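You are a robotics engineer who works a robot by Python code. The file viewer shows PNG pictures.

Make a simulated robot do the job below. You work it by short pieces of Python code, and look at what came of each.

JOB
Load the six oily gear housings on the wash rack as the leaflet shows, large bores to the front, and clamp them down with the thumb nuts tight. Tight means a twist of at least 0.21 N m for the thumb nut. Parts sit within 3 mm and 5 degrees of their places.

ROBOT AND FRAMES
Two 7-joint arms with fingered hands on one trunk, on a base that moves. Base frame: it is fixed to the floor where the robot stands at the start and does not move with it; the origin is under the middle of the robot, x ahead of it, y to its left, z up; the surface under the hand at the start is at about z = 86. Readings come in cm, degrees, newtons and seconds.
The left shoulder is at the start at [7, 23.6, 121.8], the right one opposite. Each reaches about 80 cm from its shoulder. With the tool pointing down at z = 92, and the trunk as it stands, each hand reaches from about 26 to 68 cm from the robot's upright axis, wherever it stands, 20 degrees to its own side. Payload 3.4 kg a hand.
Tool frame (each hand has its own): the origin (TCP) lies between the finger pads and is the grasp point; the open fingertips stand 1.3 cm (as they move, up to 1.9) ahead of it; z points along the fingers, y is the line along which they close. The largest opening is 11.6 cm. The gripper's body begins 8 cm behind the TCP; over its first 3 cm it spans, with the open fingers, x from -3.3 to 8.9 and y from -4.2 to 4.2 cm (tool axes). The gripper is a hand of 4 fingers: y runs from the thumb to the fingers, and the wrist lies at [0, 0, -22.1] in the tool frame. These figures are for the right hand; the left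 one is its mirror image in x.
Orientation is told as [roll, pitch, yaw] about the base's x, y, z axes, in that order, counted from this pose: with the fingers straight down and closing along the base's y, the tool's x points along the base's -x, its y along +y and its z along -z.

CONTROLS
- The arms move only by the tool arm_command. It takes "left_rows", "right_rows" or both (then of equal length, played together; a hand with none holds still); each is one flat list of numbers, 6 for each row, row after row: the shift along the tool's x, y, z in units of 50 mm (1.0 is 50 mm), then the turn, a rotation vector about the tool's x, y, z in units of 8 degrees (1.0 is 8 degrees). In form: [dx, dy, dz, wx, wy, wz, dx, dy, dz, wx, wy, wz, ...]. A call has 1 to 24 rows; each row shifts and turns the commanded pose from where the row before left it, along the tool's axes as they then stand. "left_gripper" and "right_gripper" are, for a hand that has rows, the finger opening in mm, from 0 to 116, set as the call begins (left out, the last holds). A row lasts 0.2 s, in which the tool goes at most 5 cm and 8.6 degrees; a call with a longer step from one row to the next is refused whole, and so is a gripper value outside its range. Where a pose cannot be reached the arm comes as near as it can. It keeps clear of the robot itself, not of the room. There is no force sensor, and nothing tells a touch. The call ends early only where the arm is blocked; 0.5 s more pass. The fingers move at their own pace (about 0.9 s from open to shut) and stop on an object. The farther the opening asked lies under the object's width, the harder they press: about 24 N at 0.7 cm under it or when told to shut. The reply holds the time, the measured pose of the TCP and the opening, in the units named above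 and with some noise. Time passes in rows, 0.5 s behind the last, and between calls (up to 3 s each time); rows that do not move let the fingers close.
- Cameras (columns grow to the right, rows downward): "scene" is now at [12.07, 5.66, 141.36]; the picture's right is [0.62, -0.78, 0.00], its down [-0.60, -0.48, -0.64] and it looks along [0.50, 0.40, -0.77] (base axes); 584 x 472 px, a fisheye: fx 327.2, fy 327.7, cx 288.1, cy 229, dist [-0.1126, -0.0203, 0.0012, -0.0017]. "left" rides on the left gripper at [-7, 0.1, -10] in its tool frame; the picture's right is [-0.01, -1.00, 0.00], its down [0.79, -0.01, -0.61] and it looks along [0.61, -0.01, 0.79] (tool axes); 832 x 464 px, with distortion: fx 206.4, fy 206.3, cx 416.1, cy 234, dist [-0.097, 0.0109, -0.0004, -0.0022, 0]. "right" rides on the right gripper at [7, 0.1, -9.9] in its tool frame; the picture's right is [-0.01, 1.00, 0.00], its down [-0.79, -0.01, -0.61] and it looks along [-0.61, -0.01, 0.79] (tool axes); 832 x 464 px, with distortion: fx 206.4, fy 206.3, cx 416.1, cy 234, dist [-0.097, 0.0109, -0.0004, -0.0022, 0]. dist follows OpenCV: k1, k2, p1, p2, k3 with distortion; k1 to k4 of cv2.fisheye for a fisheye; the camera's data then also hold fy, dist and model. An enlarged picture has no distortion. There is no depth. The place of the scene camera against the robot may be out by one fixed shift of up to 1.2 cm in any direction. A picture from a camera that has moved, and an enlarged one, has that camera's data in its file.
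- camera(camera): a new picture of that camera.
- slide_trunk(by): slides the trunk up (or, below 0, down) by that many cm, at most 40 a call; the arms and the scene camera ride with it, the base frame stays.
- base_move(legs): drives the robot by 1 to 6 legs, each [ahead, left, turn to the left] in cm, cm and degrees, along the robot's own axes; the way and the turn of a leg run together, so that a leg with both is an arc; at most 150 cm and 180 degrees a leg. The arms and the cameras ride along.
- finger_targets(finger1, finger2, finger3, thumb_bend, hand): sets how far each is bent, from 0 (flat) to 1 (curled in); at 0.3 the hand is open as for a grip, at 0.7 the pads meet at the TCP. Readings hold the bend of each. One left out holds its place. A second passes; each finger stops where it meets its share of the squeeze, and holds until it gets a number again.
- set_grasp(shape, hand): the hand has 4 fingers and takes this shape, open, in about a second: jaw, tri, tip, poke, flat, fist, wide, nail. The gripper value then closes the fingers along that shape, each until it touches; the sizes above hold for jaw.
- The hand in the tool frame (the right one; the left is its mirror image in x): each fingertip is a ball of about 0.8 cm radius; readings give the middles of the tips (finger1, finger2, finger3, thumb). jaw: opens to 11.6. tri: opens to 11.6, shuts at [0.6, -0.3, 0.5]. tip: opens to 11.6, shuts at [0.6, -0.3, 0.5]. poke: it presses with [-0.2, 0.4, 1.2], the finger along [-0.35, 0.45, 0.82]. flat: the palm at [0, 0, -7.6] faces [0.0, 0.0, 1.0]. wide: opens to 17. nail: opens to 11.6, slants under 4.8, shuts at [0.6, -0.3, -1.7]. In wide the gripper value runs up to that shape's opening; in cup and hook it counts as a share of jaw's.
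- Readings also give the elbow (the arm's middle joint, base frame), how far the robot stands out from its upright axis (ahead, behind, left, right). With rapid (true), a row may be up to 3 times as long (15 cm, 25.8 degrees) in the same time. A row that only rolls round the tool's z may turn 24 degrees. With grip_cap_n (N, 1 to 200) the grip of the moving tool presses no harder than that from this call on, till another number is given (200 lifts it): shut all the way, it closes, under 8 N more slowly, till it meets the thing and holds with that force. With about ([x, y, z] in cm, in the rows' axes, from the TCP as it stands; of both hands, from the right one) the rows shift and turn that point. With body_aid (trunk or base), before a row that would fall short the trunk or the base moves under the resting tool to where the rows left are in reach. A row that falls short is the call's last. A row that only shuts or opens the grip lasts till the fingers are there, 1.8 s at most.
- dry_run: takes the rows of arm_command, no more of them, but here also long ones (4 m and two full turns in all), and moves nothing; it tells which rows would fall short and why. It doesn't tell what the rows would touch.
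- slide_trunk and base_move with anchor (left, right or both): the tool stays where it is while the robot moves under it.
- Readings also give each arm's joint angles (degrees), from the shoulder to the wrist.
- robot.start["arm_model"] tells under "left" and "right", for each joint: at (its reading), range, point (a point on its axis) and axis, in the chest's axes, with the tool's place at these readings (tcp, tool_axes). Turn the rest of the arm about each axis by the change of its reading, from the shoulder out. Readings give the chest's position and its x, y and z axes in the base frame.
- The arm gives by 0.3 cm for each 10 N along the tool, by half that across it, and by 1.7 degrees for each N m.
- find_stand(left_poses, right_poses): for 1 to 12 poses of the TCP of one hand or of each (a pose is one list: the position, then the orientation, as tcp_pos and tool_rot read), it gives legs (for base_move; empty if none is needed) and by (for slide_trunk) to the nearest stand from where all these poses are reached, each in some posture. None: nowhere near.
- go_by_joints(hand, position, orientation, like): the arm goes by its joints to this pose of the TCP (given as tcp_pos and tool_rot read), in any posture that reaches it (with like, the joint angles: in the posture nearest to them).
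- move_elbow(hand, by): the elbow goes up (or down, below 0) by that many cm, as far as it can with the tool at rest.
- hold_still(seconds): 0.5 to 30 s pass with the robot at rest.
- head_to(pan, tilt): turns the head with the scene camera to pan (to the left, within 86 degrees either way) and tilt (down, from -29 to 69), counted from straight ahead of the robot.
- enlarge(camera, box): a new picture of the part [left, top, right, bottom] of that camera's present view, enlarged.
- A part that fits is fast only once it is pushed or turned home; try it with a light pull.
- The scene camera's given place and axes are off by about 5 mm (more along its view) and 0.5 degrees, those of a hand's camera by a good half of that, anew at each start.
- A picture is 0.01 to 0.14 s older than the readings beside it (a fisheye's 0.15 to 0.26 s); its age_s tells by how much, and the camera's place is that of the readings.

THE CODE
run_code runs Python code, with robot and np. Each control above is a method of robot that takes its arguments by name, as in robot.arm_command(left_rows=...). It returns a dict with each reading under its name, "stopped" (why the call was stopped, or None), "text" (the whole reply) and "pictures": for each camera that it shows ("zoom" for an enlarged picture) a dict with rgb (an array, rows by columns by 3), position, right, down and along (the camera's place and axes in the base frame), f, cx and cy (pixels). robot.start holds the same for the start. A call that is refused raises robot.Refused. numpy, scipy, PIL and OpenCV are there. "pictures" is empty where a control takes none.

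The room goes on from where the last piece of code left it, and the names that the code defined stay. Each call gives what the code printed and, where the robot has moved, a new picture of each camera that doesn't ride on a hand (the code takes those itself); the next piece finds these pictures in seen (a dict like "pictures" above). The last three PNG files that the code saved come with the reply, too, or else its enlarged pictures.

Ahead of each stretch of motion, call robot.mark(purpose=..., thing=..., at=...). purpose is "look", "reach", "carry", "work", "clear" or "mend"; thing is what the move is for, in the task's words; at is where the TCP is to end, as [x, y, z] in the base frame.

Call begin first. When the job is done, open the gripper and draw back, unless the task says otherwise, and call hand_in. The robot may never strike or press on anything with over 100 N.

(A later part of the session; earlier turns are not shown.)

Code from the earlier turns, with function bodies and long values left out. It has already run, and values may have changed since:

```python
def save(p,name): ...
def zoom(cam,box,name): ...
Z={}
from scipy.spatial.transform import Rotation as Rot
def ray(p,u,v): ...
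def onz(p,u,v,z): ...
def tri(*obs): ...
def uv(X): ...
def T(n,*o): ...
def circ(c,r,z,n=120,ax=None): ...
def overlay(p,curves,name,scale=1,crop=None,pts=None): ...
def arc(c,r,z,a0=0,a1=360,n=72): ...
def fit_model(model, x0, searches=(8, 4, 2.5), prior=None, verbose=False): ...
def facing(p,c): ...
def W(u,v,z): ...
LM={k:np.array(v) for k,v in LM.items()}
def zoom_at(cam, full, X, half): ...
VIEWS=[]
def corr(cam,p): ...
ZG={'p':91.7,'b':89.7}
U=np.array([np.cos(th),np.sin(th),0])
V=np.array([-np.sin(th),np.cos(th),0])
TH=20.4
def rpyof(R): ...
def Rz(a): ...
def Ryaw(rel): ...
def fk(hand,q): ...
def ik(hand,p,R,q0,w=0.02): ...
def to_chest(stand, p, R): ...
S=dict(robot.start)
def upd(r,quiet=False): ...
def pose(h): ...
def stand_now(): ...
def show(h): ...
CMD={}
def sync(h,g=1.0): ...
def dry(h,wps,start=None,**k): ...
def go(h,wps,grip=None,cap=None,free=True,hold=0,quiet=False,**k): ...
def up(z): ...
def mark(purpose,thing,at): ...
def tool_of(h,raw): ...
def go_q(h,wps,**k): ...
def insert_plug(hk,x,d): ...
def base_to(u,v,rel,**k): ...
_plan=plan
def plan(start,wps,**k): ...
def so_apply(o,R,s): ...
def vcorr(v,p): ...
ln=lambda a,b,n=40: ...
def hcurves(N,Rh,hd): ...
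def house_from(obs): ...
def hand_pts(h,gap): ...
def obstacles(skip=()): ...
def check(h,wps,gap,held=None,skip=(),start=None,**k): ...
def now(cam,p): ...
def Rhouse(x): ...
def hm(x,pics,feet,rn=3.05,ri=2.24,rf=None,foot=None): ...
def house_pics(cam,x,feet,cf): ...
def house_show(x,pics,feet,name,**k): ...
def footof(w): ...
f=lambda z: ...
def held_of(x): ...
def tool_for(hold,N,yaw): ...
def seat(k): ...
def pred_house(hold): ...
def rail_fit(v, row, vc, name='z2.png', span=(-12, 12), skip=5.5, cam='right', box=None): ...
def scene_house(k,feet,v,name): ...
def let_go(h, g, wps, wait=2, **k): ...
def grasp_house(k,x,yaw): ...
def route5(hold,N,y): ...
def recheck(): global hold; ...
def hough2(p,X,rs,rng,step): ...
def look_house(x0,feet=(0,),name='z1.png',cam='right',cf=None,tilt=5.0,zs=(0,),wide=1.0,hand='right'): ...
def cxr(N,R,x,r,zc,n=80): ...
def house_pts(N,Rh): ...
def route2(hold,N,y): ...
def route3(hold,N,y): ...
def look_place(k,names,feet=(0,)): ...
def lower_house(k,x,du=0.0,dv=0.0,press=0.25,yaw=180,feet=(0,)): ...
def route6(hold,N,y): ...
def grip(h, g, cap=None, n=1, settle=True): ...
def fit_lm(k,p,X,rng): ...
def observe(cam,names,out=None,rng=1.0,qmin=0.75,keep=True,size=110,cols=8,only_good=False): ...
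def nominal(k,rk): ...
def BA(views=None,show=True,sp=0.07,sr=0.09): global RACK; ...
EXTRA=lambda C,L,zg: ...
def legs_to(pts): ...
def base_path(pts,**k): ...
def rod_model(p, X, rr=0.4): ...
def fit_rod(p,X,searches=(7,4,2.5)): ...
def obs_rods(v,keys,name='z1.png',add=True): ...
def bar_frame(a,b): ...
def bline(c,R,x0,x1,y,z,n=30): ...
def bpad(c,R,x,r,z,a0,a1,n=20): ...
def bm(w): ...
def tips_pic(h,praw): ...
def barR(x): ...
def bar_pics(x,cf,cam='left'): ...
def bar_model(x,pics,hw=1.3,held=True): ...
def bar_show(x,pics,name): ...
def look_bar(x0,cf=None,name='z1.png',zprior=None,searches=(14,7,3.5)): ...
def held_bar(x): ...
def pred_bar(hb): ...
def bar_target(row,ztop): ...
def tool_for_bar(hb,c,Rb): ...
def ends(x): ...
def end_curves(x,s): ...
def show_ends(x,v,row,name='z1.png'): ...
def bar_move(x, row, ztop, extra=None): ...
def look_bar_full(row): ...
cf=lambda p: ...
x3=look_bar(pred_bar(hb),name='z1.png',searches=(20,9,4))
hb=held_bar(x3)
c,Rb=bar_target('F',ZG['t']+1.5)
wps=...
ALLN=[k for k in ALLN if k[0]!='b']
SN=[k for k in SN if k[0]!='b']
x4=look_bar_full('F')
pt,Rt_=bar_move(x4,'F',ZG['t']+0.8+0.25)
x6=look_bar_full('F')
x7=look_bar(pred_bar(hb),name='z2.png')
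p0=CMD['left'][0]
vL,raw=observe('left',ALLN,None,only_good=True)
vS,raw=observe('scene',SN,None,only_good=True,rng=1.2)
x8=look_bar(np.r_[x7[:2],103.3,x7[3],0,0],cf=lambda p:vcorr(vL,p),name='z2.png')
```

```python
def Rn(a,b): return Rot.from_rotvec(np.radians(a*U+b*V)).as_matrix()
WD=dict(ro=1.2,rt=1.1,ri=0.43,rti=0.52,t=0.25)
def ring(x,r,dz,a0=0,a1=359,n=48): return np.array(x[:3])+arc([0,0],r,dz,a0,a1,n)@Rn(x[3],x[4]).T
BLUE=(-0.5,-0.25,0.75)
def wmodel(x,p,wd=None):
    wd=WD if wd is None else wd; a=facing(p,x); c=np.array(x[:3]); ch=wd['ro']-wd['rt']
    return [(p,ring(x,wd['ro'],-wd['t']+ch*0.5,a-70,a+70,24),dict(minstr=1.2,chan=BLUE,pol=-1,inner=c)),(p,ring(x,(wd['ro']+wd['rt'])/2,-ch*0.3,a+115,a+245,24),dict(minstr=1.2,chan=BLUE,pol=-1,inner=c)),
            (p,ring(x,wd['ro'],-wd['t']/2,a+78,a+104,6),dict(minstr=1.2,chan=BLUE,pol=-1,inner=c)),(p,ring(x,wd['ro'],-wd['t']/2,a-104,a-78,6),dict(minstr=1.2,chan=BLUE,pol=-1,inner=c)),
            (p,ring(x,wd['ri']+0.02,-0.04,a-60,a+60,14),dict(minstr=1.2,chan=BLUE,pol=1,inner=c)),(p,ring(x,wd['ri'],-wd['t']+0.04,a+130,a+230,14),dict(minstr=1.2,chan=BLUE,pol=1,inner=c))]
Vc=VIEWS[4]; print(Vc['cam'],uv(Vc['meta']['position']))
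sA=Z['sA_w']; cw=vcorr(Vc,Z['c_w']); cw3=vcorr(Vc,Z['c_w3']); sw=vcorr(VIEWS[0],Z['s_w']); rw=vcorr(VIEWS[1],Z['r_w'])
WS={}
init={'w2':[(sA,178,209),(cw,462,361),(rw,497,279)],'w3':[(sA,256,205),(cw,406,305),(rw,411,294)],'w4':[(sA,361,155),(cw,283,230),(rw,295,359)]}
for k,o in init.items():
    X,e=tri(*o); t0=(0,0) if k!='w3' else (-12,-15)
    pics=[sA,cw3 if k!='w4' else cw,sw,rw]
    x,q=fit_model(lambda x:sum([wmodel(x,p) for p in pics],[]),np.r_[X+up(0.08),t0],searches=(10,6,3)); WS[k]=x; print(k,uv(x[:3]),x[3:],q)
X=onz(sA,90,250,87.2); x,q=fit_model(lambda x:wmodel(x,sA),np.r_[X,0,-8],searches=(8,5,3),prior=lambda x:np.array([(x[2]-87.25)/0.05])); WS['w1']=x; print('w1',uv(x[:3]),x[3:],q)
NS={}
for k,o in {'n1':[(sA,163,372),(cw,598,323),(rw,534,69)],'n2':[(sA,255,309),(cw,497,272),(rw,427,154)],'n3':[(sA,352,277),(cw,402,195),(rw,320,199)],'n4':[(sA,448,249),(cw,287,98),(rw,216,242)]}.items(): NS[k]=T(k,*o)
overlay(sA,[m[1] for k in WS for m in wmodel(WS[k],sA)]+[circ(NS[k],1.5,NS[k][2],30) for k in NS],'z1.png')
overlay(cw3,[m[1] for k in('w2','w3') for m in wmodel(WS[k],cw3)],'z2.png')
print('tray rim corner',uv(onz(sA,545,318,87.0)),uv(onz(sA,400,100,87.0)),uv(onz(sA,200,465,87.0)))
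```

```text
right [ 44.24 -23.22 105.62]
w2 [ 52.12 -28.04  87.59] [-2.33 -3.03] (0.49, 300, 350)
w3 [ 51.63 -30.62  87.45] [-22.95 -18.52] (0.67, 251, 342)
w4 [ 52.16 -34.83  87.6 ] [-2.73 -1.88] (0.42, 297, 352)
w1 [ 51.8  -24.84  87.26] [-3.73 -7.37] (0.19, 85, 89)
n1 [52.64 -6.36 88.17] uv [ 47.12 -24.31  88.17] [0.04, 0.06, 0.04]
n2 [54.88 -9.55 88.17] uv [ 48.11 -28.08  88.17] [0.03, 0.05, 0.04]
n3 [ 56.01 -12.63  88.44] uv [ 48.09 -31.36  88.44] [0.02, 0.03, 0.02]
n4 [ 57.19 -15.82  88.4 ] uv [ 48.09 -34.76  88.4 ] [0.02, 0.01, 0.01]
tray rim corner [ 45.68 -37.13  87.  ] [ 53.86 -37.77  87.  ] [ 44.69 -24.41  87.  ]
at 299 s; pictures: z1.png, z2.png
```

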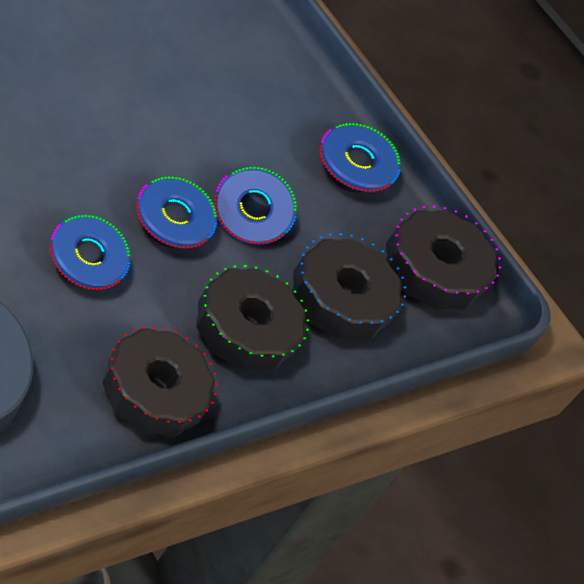

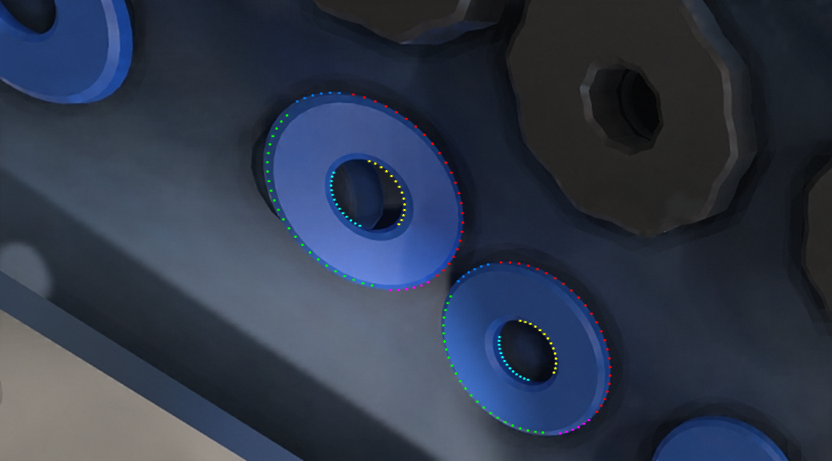

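```python
w=WS['w1']; mark('reach','blue washer',w[:3])
upd(robot.set_grasp(shape='tip',hand='left')); print(S['left_bend'],S['left_fingertips'],S['left_finger_gap'])
sync('left',0.5)
wps=[(W(60,-17,107),Ryaw(-130)),(np.r_[w[:2],98],Ryaw(-150)),(np.r_[w[:2],93.5],None,2.5)]
check('left',wps,11.6,blend=5)
r=dry('left',[w_[:2] for w_ in wps]+[(w[:3],None)])
```

```text
[0.31, 0.31, 0.31, 0.3] [[-1.83, 6.52, 0.54], [1.87, 6.52, 0.53], [1.99, -6.5, 0.5], [-1.97, -6.59, 0.44]] 11.54
12 rows; near: {'H2': (2.2, [57, -20, 104])}
dry: left hand would fall short: row 2, 3, 4 (row 2: joint 1, 2 at its end (1 is at the shoulder); short by 1.4 cm and 2.0 degrees; another posture of the arm reaches the last pose; with body_aid the robot looks for a place from which the rows are in reach)
left fingertips at the last pose, as now bent (base frame): [[61.0, -10.9, 86.7], [63.4, -8.0, 86.7], [53.4, 0.3, 86.7], [50.9, -2.6, 86.7]]
at 300 s; pictures: scene
```

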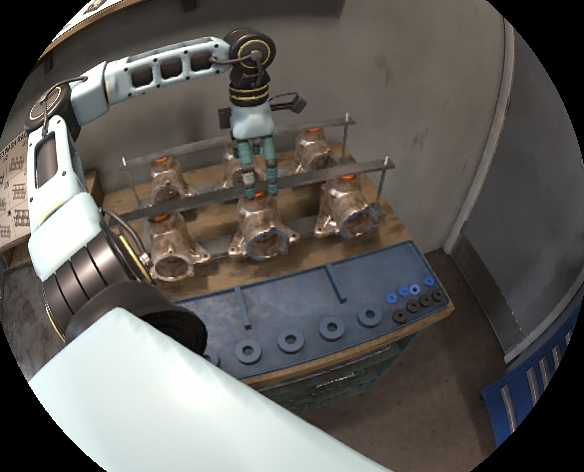

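```python
stn=stand_now(); qn=np.array(S['left_joint angles'])
def world_fk(h,q,stn):
    p,R,pts=fk(h,q); Rb=Rz(stn[2]+TH); o=W(stn[0],stn[1],stn[3]); return o+Rb@p,Rb@R,[o+Rb@k for k in pts]
print(uv(world_fk('left',qn,stn)[0]),uv(pose('left')[0]))
tp_=W(54,-22,108); tR_=Ryaw(-150)
for g in ([95,40,-85,95,-90,98,-80],[110,40,-100,95,-90,98,-80],[80,40,-70,95,-90,98,-80]):
    q1,e=ik('left',*to_chest(stn,tp_,tR_),np.array(g,float)); print(np.round(q1),round(e,2),'elbow',uv(world_fk('left',q1,stn)[2][3]))
    for t in np.linspace(0,1,7):
        p,R,pts=world_fk('left',qn+t*(q1-qn),stn); print('   ',np.round(uv(p)),'tilt %.0f'%np.degrees(np.arccos(-R[2,2])),np.round(uv(pts[3])))
q=q1
for n,p,yw in [('w1',w[:3],-150),('FL',LM['tFL'],-90),('BL',LM['tBL'],-90),('n4',NS['n4'],-90)]:
    q,e=ik('left',*to_chest(stn,p,Ryaw(yw)),q); print(n,np.round(q),round(e,2))
```

```text
[ 72.56  -3.17 108.37] [ 72.92  -3.48 108.23]
[  95.   42.  -81.  102.  -84.  101. -118.] 0.0 elbow [ 67.21   4.83 124.23]
    [ 73.  -3. 108.] tilt 1 [ 66.  27. 130.]
    [ 72.  -3. 106.] tilt 8 [ 67.  28. 125.]
    [ 70.  -6. 104.] tilt 16 [ 68.  26. 121.]
    [ 66. -11. 103.] tilt 20 [ 69.  22. 118.]
    [ 61. -16. 104.] tilt 19 [ 69.  16. 117.]
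    [ 57. -19. 106.] tilt 12 [ 69.  10. 120.]
code121:10: RuntimeWarning: invalid value encountered in arccos
  p,R,pts=world_fk('left',qn+t*(q1-qn),stn); print('   ',np.round(uv(p)),'tilt %.0f'%np.degrees(np.arccos(-R[2,2])),np.round(uv(pts[3])))
    [ 54. -22. 108.] tilt nan [ 67.   5. 124.]
[ 104.   43.  -93.  102.  -78.   94. -119.] 0.0 elbow [ 67.01   5.41 127.24]
    [ 73.  -3. 108.] tilt 1 [ 66.  27. 130.]
    [ 72.  -4. 106.] tilt 9 [ 67.  28. 125.]
    [ 69.  -7. 104.] tilt 18 [ 68.  26. 121.]
    [ 65. -12. 104.] tilt 23 [ 69.  21. 118.]
    [ 60. -17. 104.] tilt 21 [ 70.  16. 119.]
    [ 56. -20. 106.] tilt 14 [ 69.  10. 122.]
    [ 54. -22. 108.] tilt nan [ 67.   5. 127.]
[  86.   41.  -70.  102.  -90.  107. -118.] 0.0 elbow [ 66.96   4.12 121.26]
    [ 73.  -3. 108.] tilt 1 [ 66.  27. 130.]
    [ 72.  -3. 106.] tilt 7 [ 67.  28. 125.]
    [ 70.  -6. 104.] tilt 14 [ 68.  26. 120.]
    [ 67. -10. 103.] tilt 18 [ 69.  22. 117.]
    [ 62. -15. 104.] tilt 17 [ 69.  16. 116.]
    [ 58. -19. 105.] tilt 11 [ 69.  10. 118.]
    [ 54. -22. 108.] tilt nan [ 67.   4. 121.]
w1 [  68.   34.  -84.   92. -108.   85. -120.] 0.0
FL [  89.  142.  -79.  123.  -84.   98. -137.] 0.0
BL [  84.  105.  -76.   65.  -92.   98. -158.] 0.0
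n4 [  72.   10.  -83.   61. -107.   85.  -68.] 0.0
at 300 s; pictures: none, as the robot has not moved
```

```python
mid=(W(61,-8,112),Ryaw(-110))
r=dry('left',[mid]); assert 'every row' in r['text']
go_q('left',[mid],grip=34,cap=200)
print(S['left_bend'],S['left_fingertips'],S['left_finger_gap'])
raw=robot.camera(camera='left')['pictures']['left']; save(raw,'z1.png')
full=now('scene',robot.camera(camera='scene')['pictures']['scene']); save(zoom_at('scene',full,pose('left')[0]+up(3),9),'z2.png')
qn=np.array(S['left_joint angles'])
for zt in (104,98):
    q1,e=ik('left',*to_chest(stn,np.r_[w[:2],zt],Ryaw(-150)),np.array([88,40,-80,95,-90,98,-118.])); print(np.round(q1),round(e,2))
    for t in np.linspace(0,1,7):
        p,R,pts=world_fk('left',qn+t*(q1-qn),stn); print('   ',np.round(uv(p)),'tilt %.0f'%np.degrees(np.arccos(min(1,-R[2,2]))),np.round(uv(pts[3])))
```

```text
dry: every row is in reach
left fingertips at the last pose, as now bent (base frame): [[66.5, 11.8, 111.4], [66.4, 15.6, 111.4], [53.4, 15.5, 111.4], [53.4, 11.7, 111.4]]
6 rows; meas-cmd uvz [ 0.01 -0.22 -0.19] rot [-0.   0.  -0.1]
left t 302.0 uvz [ 61.01  -8.22 111.81] rot rel [   0.     0.  -110.1] gap 3.21 q [-11 122  25 123 -58  83 -97] elbow [ 65.3  22.  136.6] stand [ 18.57  11.09 -61.4  121.9 ]
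[0.59, 0.59, 0.6, 0.59] [[-1.91, 2.41, 0.41], [1.81, 2.43, 0.52], [1.83, -2.23, 0.39], [-1.91, -2.33, 0.41]] 3.21
[  88.   36.  -81.   97.  -90.   98. -117.] 0.0
    [ 61.  -8. 112.] tilt 0 [ 65.  22. 137.]
    [ 66.  -6. 111.] tilt 9 [ 66.  27. 131.]
    [ 67.  -7. 108.] tilt 18 [ 67.  27. 124.]
    [ 65. -11. 105.] tilt 24 [ 69.  24. 118.]
    [ 61. -16. 103.] tilt 24 [ 69.  17. 116.]
    [ 55. -21. 103.] tilt 17 [ 68.   9. 117.]
    [ 52. -25. 104.] tilt 0 [ 66.   2. 122.]
[  83.   36.  -84.   98.  -96.   92. -117.] 0.0
    [ 61.  -8. 112.] tilt 0 [ 65.  22. 137.]
    [ 66.  -6. 111.] tilt 9 [ 66.  27. 131.]
    [ 68.  -7. 107.] tilt 17 [ 67.  27. 124.]
    [ 66. -11. 102.] tilt 23 [ 69.  24. 118.]
    [ 61. -16.  99.] tilt 23 [ 69.  17. 115.]
    [ 55. -21.  98.] tilt 16 [ 68.  10. 116.]
    [ 52. -25.  98.] tilt 0 [ 66.   2. 119.]
at 302 s; pictures: scene, z1.png, z2.png
```

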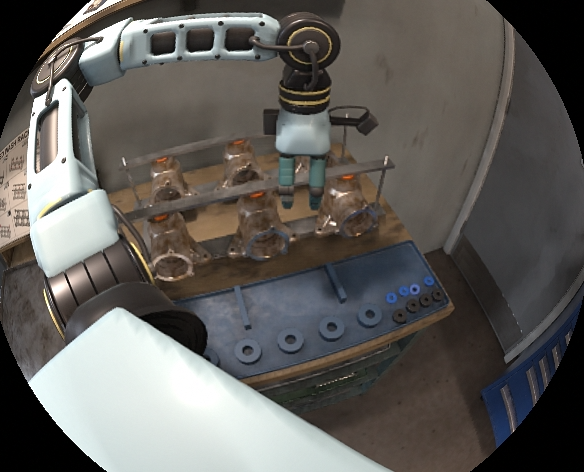

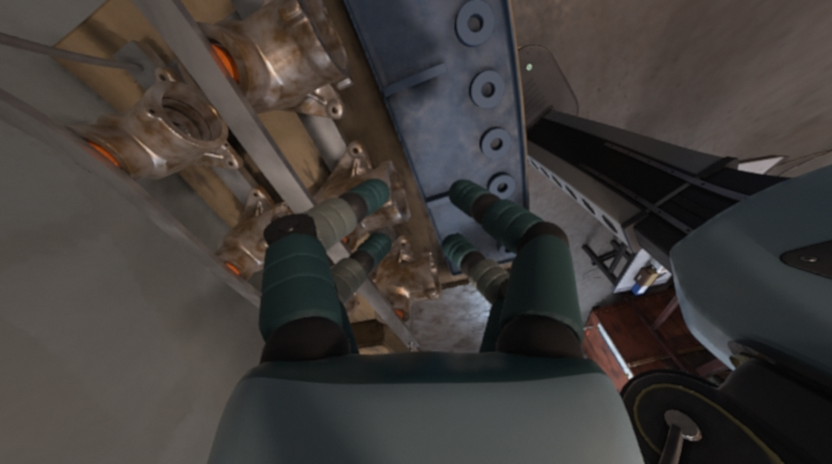

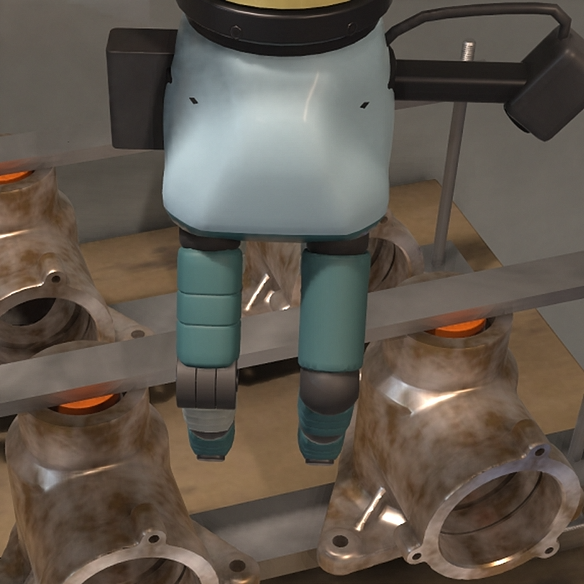

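```python
PSI=-150
def pinch_tool(c,R,px=-1.9,pz=0.45): return np.array(c)-R@np.array([px,0,pz])
Rw=Ryaw(PSI); hov=pinch_tool(w[:3],Rw); hov[2]=107
q1,e=ik('left',*to_chest(stn,hov,Rw),np.array([92,38,-82,97,-86,100,-118.])); print(np.round(q1),e)
P,r_=hand_pts('left',3.2); O=obstacles()
for t in np.linspace(0,1,13):
    p,R,pts=world_fk('left',qn+t*(q1-qn),stn); A_=p+P@R.T
    print(np.round(uv(p)),'%.1f'%min((tr.query(A_)[0]-r_).min() for tr in O.values()),'elbow-rod %.1f'%(O['rodFL'].query(pts[3])[0]),end=' | ')
mark('reach','blue washer',pinch_tool(w[:3],Rw))
r=upd(robot.go_by_joints(hand='left',position=[float(k) for k in hov],orientation=[float(k) for k in rpyof(Rw)],like=[float(k) for k in q1]))
print(); print([l for l in r['text'].split('\n') if not l.startswith(('left_','right_'))]); sync('left'); show('left')
```

```text
[  93.   38.  -81.   98.  -86.  100. -119.] 1.3906243291163852e-05
[ 61.  -8. 112.] 10.1 elbow-rod 32.8 | [ 64.  -7. 112.] 9.5 elbow-rod 30.1 | [ 66.  -6. 112.] 8.1 elbow-rod 27.1 | [ 67.  -6. 111.] 6.6 elbow-rod 23.8 | [ 67.  -7. 109.] 5.0 elbow-rod 20.5 | [ 67.  -8. 108.] 4.1 elbow-rod 17.3 | [ 65. -10. 107.] 5.0 elbow-rod 14.8 | [ 63. -13. 106.] 5.4 elbow-rod 13.6 | [ 61. -16. 105.] 4.4 elbow-rod 14.3 | [ 59. -18. 105.] 4.2 elbow-rod 16.7 | [ 56. -20. 106.] 5.7 elbow-rod 20.3 | [ 54. -22. 106.] 7.8 elbow-rod 24.5 | [ 53. -24. 107.] 9.7 elbow-rod 29.0 | 
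['time: 305.1', 'trunk travel left (down, up): [-72.5, 21.5]', 'robot x, y, heading: [13.54, 16.87, -41.0]', 'stands out: [53.4, 26.3, 45.1, 71.0]', 'chest position: [13.75, 16.63, 121.68]', 'chest axes: [[0.7552, -0.6555, -0.0014], [0.6555, 0.7552, 0.001], [0.0004, -0.0017, 1.0]]', 'head pan, tilt: [43.9, 47.9]']
left t 305.1 uvz [ 53.5  -23.93 107.07] rot rel [  -0.1    0.1 -150. ] gap 3.4 q [  93   38  -80   99  -86  101 -118] elbow [ 66.8   2.6 123.2] stand [ 18.57  11.09 -61.4  121.68]
at 305 s; pictures: scene
```

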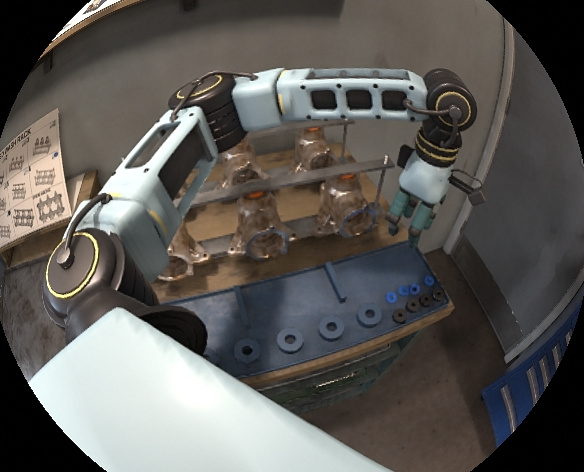

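```python
vL,raw=observe('left',ALLN,None,only_good=True); save(raw,'z3.png'); BA(show=1)
p=corr('left',raw); tp,tR=tool_of('left',raw)
def in_plane(p,u_,v_,xt):
    o,d=ray(p,u_,v_); o=(o-tp)@tR; d=d@tR; return o+d*(xt-o[0])/d[0]
for n,q in [('tip',(376,194)),('dip',(351,207)),('knuckle',(290,231)),('tipT',(463,194)),('dipT',(490,207)),('knT',(552,236))]: print(n,in_plane(p,*q,-1.9))
full=vcorr(vL,raw); pw=vcorr(vL,zoom_at('left',full,W(50.5,-29,87.5),7.5))
sA=Z['sA_w']
for k in WS:
    pk=vcorr(vL,zoom_at('left',full,WS[k][:3],2.0))
    x,q=fit_model(lambda x:wmodel(x,pk)+wmodel(x,sA),WS[k],searches=(12,6,3)); print(k,uv(x[:3]),x[3:],q); WS[k]=x
overlay(pw,[m[1] for k in WS for m in wmodel(WS[k],pw)]+[circ(NS[k],1.5,NS[k][2],30) for k in NS],'z1.png')
```

```text
left [-0.19 -0.    0.22 -0.02  0.02 -0.04] +- [0.08 0.13 0.16 0.06 0.07 0.07]
rack [79.41 25.84 89.65 20.45 18.48 19.48] {'b': 89.47, 't': 105.32, 'n': 102.43, 'f': 91.87} stand [-0.12  0.07  0.05]
left [ 0.01 -0.01 -0.02 -0.03  0.04 -0.03] mm fFM2:0.14 fBM2:0.22
tip [-1.9   2.36  0.12]
dip [-1.9   3.35 -1.27]
knuckle [-1.9   5.42 -3.23]
tipT [-1.9  -2.31  0.26]
dipT [-1.9 -3.4 -1.1]
knT [-1.9  -5.43 -3.38]
w2 [ 52.14 -28.1   87.47] [-2.4  -2.87] (0.44, 143, 176)
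w3 [ 51.7  -30.75  87.29] [-17.49 -12.67] (0.63, 99, 159)
w4 [ 52.19 -34.94  87.43] [-3.53 -2.12] (0.44, 150, 176)
w1 [ 51.68 -24.71  87.53] [-2.68 -6.81] (0.46, 117, 176)
at 305 s; pictures: z3.png, z1.png
```

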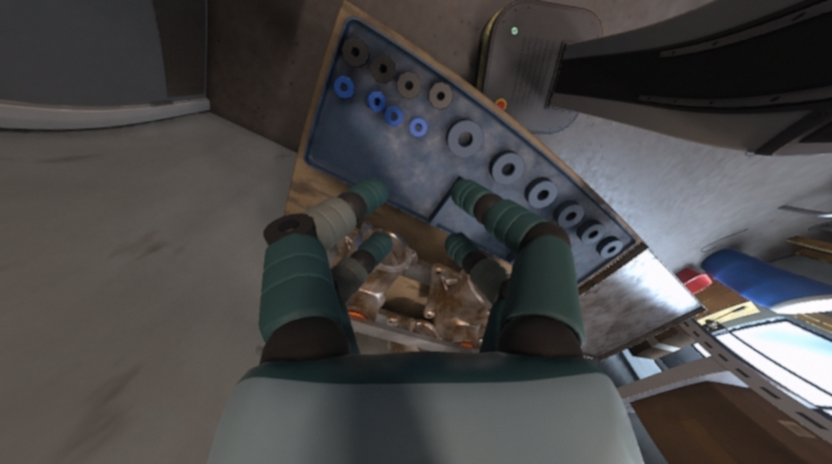

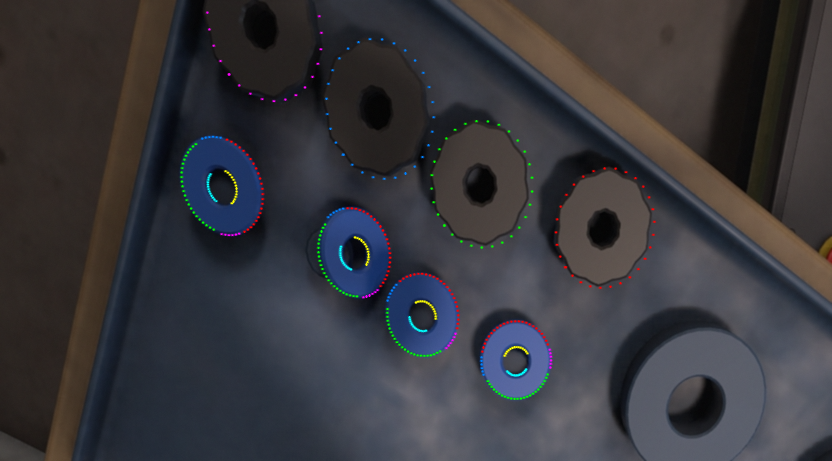

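```python
import inspect
show('left')
r=robot.camera(camera='left'); upd(r)
p=r['pictures']['left']
from PIL import Image
Image.fromarray(p['rgb']).resize((1664,928),Image.LANCZOS).save('l.png')
print(r['text'])
```

```text
left t 305.1 uvz [ 53.5  -23.93 107.07] rot rel [  -0.1    0.1 -150. ] gap 3.4 q [  93   38  -80   99  -86  101 -118] elbow [ 66.8   2.6 123.2] stand [ 18.57  11.09 -61.4  121.68]
taken
at 305 s; pictures: l.png
```

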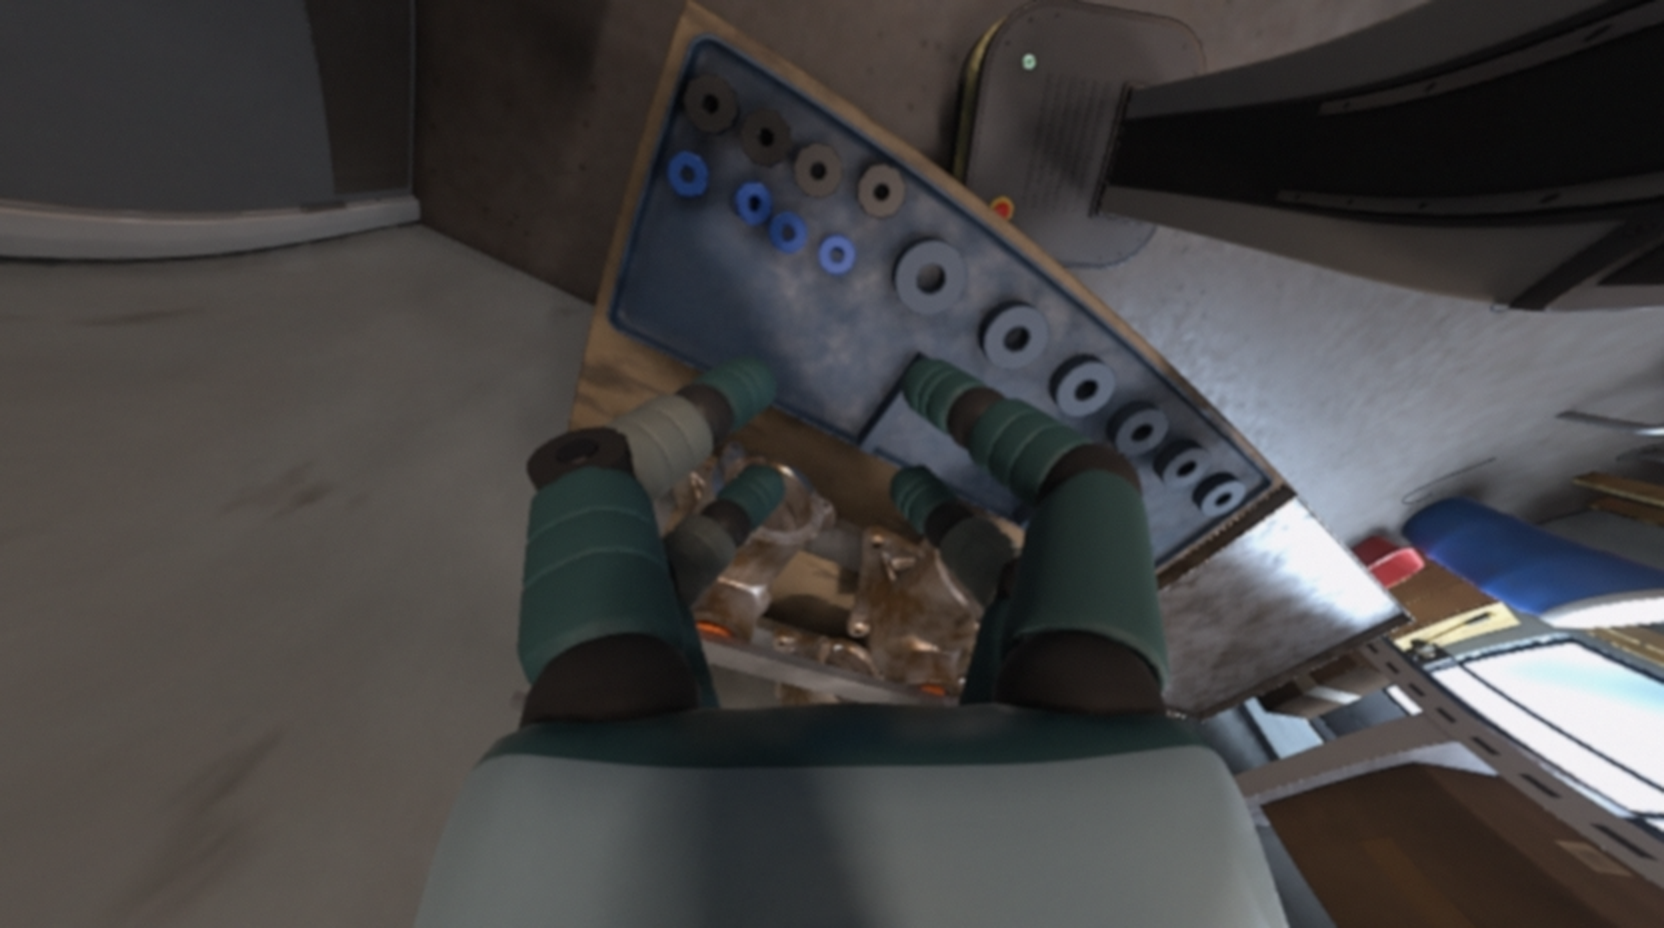

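```python
print({k:(v if k not in('pictures','text') else '...') for k,v in S.items()})
z=zoom('left',[320,20,480,160],'z1.png')
print(type(z), z.keys() if isinstance(z,dict) else None)
print(WS,NS,WD,PSI)
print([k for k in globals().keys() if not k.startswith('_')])
```

```text
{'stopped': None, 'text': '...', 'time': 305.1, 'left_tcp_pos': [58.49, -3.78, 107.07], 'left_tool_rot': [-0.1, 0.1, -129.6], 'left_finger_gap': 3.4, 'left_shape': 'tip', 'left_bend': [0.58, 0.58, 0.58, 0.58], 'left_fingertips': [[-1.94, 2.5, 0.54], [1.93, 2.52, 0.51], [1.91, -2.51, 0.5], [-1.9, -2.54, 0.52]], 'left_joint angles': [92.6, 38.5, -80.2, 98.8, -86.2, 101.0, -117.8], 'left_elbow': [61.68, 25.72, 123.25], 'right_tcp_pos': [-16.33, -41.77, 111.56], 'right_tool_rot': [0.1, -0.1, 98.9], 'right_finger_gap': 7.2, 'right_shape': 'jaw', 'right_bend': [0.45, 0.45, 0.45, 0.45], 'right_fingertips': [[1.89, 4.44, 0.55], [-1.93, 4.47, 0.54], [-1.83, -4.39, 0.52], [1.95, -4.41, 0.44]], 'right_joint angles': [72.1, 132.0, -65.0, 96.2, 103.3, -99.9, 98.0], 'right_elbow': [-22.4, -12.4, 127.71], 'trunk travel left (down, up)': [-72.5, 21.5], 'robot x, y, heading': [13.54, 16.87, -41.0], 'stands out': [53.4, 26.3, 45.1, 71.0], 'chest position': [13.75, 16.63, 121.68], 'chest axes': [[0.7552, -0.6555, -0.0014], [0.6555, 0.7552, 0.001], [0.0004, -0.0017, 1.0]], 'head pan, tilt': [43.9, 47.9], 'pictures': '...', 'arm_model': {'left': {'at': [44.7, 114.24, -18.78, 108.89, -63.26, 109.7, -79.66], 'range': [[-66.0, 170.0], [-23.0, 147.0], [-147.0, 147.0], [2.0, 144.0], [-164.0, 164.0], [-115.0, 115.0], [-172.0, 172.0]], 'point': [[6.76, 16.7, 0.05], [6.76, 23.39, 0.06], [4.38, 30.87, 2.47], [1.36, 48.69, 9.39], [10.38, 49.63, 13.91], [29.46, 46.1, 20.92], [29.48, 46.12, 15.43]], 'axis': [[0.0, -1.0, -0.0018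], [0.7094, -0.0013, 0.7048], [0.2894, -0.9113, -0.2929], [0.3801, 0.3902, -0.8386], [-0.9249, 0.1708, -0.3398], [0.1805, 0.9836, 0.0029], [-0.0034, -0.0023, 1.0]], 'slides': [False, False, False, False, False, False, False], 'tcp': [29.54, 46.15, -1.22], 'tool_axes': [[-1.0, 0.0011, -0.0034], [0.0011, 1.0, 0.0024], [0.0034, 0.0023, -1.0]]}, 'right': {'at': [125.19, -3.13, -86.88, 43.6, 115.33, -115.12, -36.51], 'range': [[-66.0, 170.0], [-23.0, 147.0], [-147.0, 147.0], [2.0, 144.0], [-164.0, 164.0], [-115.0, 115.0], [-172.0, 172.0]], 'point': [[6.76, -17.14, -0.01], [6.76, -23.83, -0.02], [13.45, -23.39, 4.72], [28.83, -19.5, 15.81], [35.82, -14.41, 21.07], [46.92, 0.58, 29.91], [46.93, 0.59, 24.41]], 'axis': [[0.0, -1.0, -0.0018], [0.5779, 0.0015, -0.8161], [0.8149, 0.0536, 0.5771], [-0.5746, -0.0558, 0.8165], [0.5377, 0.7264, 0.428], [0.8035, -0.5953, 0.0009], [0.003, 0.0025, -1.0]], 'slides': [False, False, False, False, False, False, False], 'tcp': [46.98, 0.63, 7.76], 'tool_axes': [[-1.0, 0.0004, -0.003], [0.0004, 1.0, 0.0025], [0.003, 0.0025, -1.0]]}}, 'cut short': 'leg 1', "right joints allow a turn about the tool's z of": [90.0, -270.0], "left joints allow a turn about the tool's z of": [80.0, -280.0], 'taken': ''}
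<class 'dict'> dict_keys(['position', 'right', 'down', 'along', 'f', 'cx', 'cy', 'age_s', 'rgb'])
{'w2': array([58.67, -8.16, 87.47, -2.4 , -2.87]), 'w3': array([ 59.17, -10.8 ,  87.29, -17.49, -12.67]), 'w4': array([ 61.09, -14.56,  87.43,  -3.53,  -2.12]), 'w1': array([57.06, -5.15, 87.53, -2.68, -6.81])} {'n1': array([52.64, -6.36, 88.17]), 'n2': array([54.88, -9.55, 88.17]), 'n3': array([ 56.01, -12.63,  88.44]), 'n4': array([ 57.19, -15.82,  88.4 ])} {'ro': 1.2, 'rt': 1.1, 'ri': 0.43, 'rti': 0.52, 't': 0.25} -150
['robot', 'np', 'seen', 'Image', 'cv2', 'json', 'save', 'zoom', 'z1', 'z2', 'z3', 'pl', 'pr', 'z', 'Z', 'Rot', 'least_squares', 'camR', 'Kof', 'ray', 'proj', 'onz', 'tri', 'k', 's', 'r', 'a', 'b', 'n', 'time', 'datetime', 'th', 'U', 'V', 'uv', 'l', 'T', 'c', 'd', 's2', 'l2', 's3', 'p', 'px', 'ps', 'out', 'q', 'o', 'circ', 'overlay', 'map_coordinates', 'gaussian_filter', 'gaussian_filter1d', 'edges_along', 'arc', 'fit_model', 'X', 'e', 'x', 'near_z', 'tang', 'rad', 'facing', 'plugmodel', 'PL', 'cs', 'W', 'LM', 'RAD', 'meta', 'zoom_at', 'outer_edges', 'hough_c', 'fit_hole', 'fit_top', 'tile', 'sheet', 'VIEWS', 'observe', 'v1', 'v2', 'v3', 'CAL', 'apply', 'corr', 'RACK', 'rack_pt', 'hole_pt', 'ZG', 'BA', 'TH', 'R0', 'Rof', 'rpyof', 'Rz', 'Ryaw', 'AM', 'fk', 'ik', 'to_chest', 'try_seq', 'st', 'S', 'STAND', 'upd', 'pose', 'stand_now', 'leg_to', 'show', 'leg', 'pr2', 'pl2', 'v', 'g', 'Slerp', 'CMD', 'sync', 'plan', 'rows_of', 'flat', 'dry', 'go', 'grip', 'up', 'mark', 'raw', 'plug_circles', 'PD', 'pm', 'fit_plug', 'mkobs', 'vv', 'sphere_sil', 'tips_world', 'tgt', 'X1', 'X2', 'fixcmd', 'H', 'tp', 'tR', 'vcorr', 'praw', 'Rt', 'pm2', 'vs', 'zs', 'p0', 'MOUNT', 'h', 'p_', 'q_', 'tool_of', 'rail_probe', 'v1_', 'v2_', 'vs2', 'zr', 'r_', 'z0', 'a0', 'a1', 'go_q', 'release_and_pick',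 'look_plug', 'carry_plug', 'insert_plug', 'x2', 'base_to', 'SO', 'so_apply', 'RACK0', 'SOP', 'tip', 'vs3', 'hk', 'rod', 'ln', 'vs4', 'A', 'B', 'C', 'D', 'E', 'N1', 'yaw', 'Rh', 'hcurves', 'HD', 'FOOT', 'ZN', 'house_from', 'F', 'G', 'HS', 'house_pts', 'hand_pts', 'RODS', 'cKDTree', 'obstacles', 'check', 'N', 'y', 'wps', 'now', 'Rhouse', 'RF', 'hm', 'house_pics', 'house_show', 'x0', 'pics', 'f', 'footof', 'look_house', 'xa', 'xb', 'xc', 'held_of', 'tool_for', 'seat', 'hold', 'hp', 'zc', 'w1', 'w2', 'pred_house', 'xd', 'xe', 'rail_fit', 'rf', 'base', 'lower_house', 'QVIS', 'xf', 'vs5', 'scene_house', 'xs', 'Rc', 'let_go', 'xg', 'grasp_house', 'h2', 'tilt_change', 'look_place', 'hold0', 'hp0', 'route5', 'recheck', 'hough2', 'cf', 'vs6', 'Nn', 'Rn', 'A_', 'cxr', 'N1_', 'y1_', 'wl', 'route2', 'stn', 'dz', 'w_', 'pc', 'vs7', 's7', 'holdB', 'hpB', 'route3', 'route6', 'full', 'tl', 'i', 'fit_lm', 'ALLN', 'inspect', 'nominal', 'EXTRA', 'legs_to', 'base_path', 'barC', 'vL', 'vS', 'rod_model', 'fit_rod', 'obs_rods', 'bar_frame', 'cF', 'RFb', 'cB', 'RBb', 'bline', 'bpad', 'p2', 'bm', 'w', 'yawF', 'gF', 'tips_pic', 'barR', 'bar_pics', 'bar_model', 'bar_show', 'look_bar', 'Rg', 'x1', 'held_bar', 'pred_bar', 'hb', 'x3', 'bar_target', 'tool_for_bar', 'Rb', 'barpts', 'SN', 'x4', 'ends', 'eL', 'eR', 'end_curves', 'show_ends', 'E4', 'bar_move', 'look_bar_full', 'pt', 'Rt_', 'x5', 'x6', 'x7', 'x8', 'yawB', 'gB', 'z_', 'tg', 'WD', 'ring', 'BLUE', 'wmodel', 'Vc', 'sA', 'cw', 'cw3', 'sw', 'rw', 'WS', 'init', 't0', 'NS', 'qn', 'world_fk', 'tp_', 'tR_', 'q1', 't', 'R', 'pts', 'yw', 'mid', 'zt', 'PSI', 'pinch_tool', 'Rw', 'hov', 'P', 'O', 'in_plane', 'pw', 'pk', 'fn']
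at 305 s; pictures: z1.png
```

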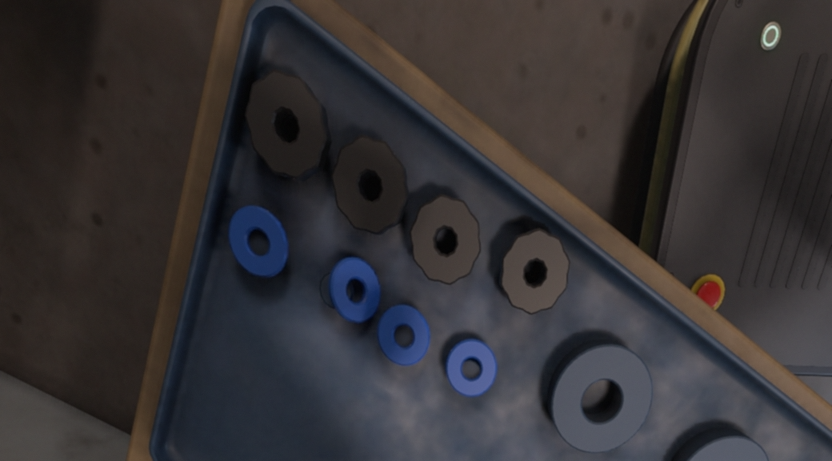

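```python
def Rtool(psi,tilt=0.0):
    # tilt>0 lifts the idle pair (tool +x side)
    return Ryaw(psi)@Rot.from_euler('y',tilt,degrees=True).as_matrix()
Rt=Rtool(-150,20); print('x axis',uv(Rt[:,0]+W(0,0,0))-uv(W(0,0,0)))
def finger_pts(gap):
    y=gap/2+0.8
    pts=[]
    for sx in(-1.9,1.9):
        for sy in(-1,1):
            ch=[(y,0.5,0.8),(y+0.9,-1.2,0.85),(y+2.9,-3.3,1.0)]
            for a,b in zip(ch[:-1],ch[1:]):
                for t in np.linspace(0,1,7):
                    c=np.array(a)*(1-t)+np.array(b)*t
                    pts.append([sx,sy*c[0],c[1],c[2]])
    return np.array(pts)
def tray_obs(skip=()):
    O={}
    for k,x in WS.items():
        if k not in skip: O[k]=(x[0],x[1],1.2,x[2]+(0.45 if k=='w3' else 0.05))
    for k,x in NS.items():
        if k not in skip: O[k]=(x[0],x[1],1.52,x[2]+0.1)
    for i,v_ in enumerate([-18.6,-10.8]):
        c=W(49.8,v_,0); O['s%d'%i]=(c[0],c[1],2.45,88.15)
    return O
def clear_tray(tp,R,gap,O):
    F=finger_pts(gap); P=tp+F[:,:3]@R.T
    res={}
    for k,(x,y,r,zt) in O.items():
        dr=np.hypot(P[:,0]-x,P[:,1]-y)-r; dz=P[:,2]-zt
        d=np.where((dr>0)&(dz>0),np.hypot(dr,dz),np.maximum(dr,dz))-F[:,3]
        res[k]=d.min()
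    return res
c=WS['w1'][:3]-up(0.05)
O=tray_obs(('w1',))
for tilt in (0,15,25):
  for psi in range(-160,-20,8):
    R=Rtool(psi,tilt); tp=pinch_tool(c,R,pz=0.5)
    res=clear_tray(tp,R,3.0,O); k=min(res,key=res.get)
    print(tilt,psi,k,round(res[k],2),end=' | ')
  print()
print({k:np.round(uv(x[:3]),2) for k,x in WS.items()})
```

```text
x axis [0.81 0.47 0.34]
0 -160 w2 -0.73 | 0 -152 w2 -0.5 | 0 -144 w2 -0.24 | 0 -136 s0 -0.16 | 0 -128 s0 -0.64 | 0 -120 s0 -0.95 | 0 -112 s0 -1.2 | 0 -104 s0 -1.3 | 0 -96 s0 -1.18 | 0 -88 s0 -0.79 | 0 -80 n1 -0.3 | 0 -72 n1 -0.06 | 0 -64 n1 -0.48 | 0 -56 n1 -1.01 | 0 -48 n1 -1.38 | 0 -40 n1 -1.59 | 0 -32 n1 -1.59 | 0 -24 n1 -1.35 | 
15 -160 w2 -0.73 | 15 -152 w2 -0.54 | 15 -144 w2 -0.31 | 15 -136 w2 0.0 | 15 -128 s0 -0.21 | 15 -120 s0 -0.49 | 15 -112 s0 -0.49 | 15 -104 n1 -0.5 | 15 -96 n1 -0.51 | 15 -88 s0 -0.46 | 15 -80 n1 -0.16 | 15 -72 n2 0.06 | 15 -64 s0 -0.2 | 15 -56 n1 -0.61 | 15 -48 n1 -0.61 | 15 -40 n1 -0.61 | 15 -32 n1 -0.61 | 15 -24 n1 -0.61 | 
25 -160 w2 -0.73 | 25 -152 w2 -0.57 | 25 -144 w2 -0.35 | 25 -136 w2 -0.06 | 25 -128 n1 -0.12 | 25 -120 n1 -0.37 | 25 -112 n1 -0.53 | 25 -104 n1 -0.57 | 25 -96 n1 -0.52 | 25 -88 n1 -0.35 | 25 -80 n1 -0.07 | 25 -72 n2 -0.13 | 25 -64 n2 -0.26 | 25 -56 n2 -0.33 | 25 -48 n2 -0.26 | 25 -40 n2 -0.08 | 25 -32 n1 0.01 | 25 -24 w2 -0.23 | 
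{'w2': array([ 52.14, -28.1 ,  87.47]), 'w3': array([ 51.7 , -30.75,  87.29]), 'w4': array([ 52.19, -34.94,  87.43]), 'w1': array([ 51.68, -24.71,  87.53])}
at 305 s; pictures: none, as the robot has not moved
```

```python
PSI=-136; TILT=15
Rw=Rtool(PSI,TILT)
c=WS['w1'][:3]-up(0.05)
tp=pinch_tool(c,Rw,pz=0.5)
print(np.round(uv(tp),2))
print(dry('left',[(tp+up(3.2),Rw),(tp,Rw)]))
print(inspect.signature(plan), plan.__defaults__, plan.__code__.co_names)
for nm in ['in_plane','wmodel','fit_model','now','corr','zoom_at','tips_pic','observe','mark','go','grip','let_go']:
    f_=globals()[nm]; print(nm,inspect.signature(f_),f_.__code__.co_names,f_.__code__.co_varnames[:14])
```

```text
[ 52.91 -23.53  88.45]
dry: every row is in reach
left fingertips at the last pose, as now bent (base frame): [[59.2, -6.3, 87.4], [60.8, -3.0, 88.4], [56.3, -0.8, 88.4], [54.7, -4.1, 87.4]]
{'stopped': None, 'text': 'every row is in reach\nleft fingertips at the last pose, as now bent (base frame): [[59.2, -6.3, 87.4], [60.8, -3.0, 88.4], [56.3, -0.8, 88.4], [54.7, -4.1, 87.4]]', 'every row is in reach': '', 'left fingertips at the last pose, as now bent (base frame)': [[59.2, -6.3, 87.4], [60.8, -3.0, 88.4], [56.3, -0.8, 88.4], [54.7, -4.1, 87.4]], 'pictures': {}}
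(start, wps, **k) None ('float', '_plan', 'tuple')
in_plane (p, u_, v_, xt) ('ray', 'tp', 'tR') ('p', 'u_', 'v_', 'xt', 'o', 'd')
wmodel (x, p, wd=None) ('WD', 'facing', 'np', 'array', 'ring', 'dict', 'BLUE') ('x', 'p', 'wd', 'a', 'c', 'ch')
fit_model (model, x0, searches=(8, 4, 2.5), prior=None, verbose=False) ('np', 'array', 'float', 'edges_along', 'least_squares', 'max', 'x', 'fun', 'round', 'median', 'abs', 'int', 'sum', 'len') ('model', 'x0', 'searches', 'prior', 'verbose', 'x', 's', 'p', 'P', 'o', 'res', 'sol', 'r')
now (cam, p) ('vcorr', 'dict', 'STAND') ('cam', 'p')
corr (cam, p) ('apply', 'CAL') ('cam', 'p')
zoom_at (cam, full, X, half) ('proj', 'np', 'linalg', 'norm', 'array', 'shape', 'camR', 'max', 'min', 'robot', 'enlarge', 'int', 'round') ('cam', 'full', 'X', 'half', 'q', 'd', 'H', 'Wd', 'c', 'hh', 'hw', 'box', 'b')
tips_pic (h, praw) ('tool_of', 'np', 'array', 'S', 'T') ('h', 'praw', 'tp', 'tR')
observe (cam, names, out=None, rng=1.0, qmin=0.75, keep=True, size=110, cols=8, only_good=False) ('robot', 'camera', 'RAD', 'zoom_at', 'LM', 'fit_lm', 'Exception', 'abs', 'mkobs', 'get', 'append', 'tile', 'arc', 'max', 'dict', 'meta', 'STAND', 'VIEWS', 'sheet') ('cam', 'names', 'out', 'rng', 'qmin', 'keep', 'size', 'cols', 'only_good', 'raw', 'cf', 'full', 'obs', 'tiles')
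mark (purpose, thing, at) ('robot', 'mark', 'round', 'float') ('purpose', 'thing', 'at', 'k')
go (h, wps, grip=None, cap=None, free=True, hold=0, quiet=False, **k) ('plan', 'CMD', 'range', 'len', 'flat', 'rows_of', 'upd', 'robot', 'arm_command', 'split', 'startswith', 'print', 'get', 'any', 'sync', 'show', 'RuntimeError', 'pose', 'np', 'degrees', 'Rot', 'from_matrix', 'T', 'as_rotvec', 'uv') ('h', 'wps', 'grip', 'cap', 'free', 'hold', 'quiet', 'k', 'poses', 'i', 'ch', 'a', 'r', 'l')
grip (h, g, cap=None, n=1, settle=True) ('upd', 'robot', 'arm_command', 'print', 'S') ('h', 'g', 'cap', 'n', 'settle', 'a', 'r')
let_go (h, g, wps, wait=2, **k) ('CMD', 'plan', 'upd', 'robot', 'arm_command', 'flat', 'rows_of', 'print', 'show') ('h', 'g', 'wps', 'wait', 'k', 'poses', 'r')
at 305 s; pictures: scene
```

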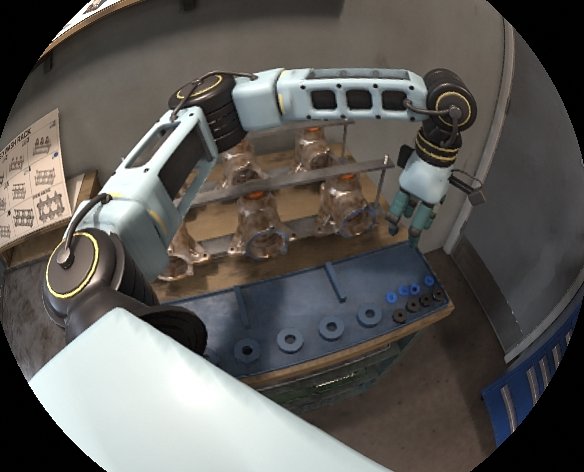

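```python
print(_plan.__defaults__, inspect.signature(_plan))
mark('reach','blue washer',tp)
go('left',[(tp+up(3.0),Rw)],grip=30)
def lcam():
    r=robot.camera(camera='left'); upd(r); return r['pictures']['left']
def lzoom(full,X,half):
    raw=zoom_at('left',now('left',full),X,half)
    return raw
full=lcam()
zr=lzoom(full,WS['w1'][:3]+up(0.7),5.5)
print(zr.keys())
pz_=now('left',zr)
cur=[]
for k,x in WS.items():
    cur+= [ring(x,1.2,-0.1), ring(x,0.43,0)]
try:
    overlay(pz_,cur,'o1.png',scale=2)
except Exception as e: print(e); save(zr,'o1.png')
```

```text
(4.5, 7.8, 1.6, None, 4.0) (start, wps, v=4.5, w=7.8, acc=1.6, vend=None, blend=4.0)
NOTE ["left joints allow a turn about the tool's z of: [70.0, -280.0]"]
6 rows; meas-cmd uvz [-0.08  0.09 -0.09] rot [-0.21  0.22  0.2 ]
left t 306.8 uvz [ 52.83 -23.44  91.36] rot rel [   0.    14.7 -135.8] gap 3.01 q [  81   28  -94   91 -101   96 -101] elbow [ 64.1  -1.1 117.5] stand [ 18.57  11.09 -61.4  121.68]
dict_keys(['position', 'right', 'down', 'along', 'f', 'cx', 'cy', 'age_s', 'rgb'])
at 307 s; pictures: scene, o1.png
```

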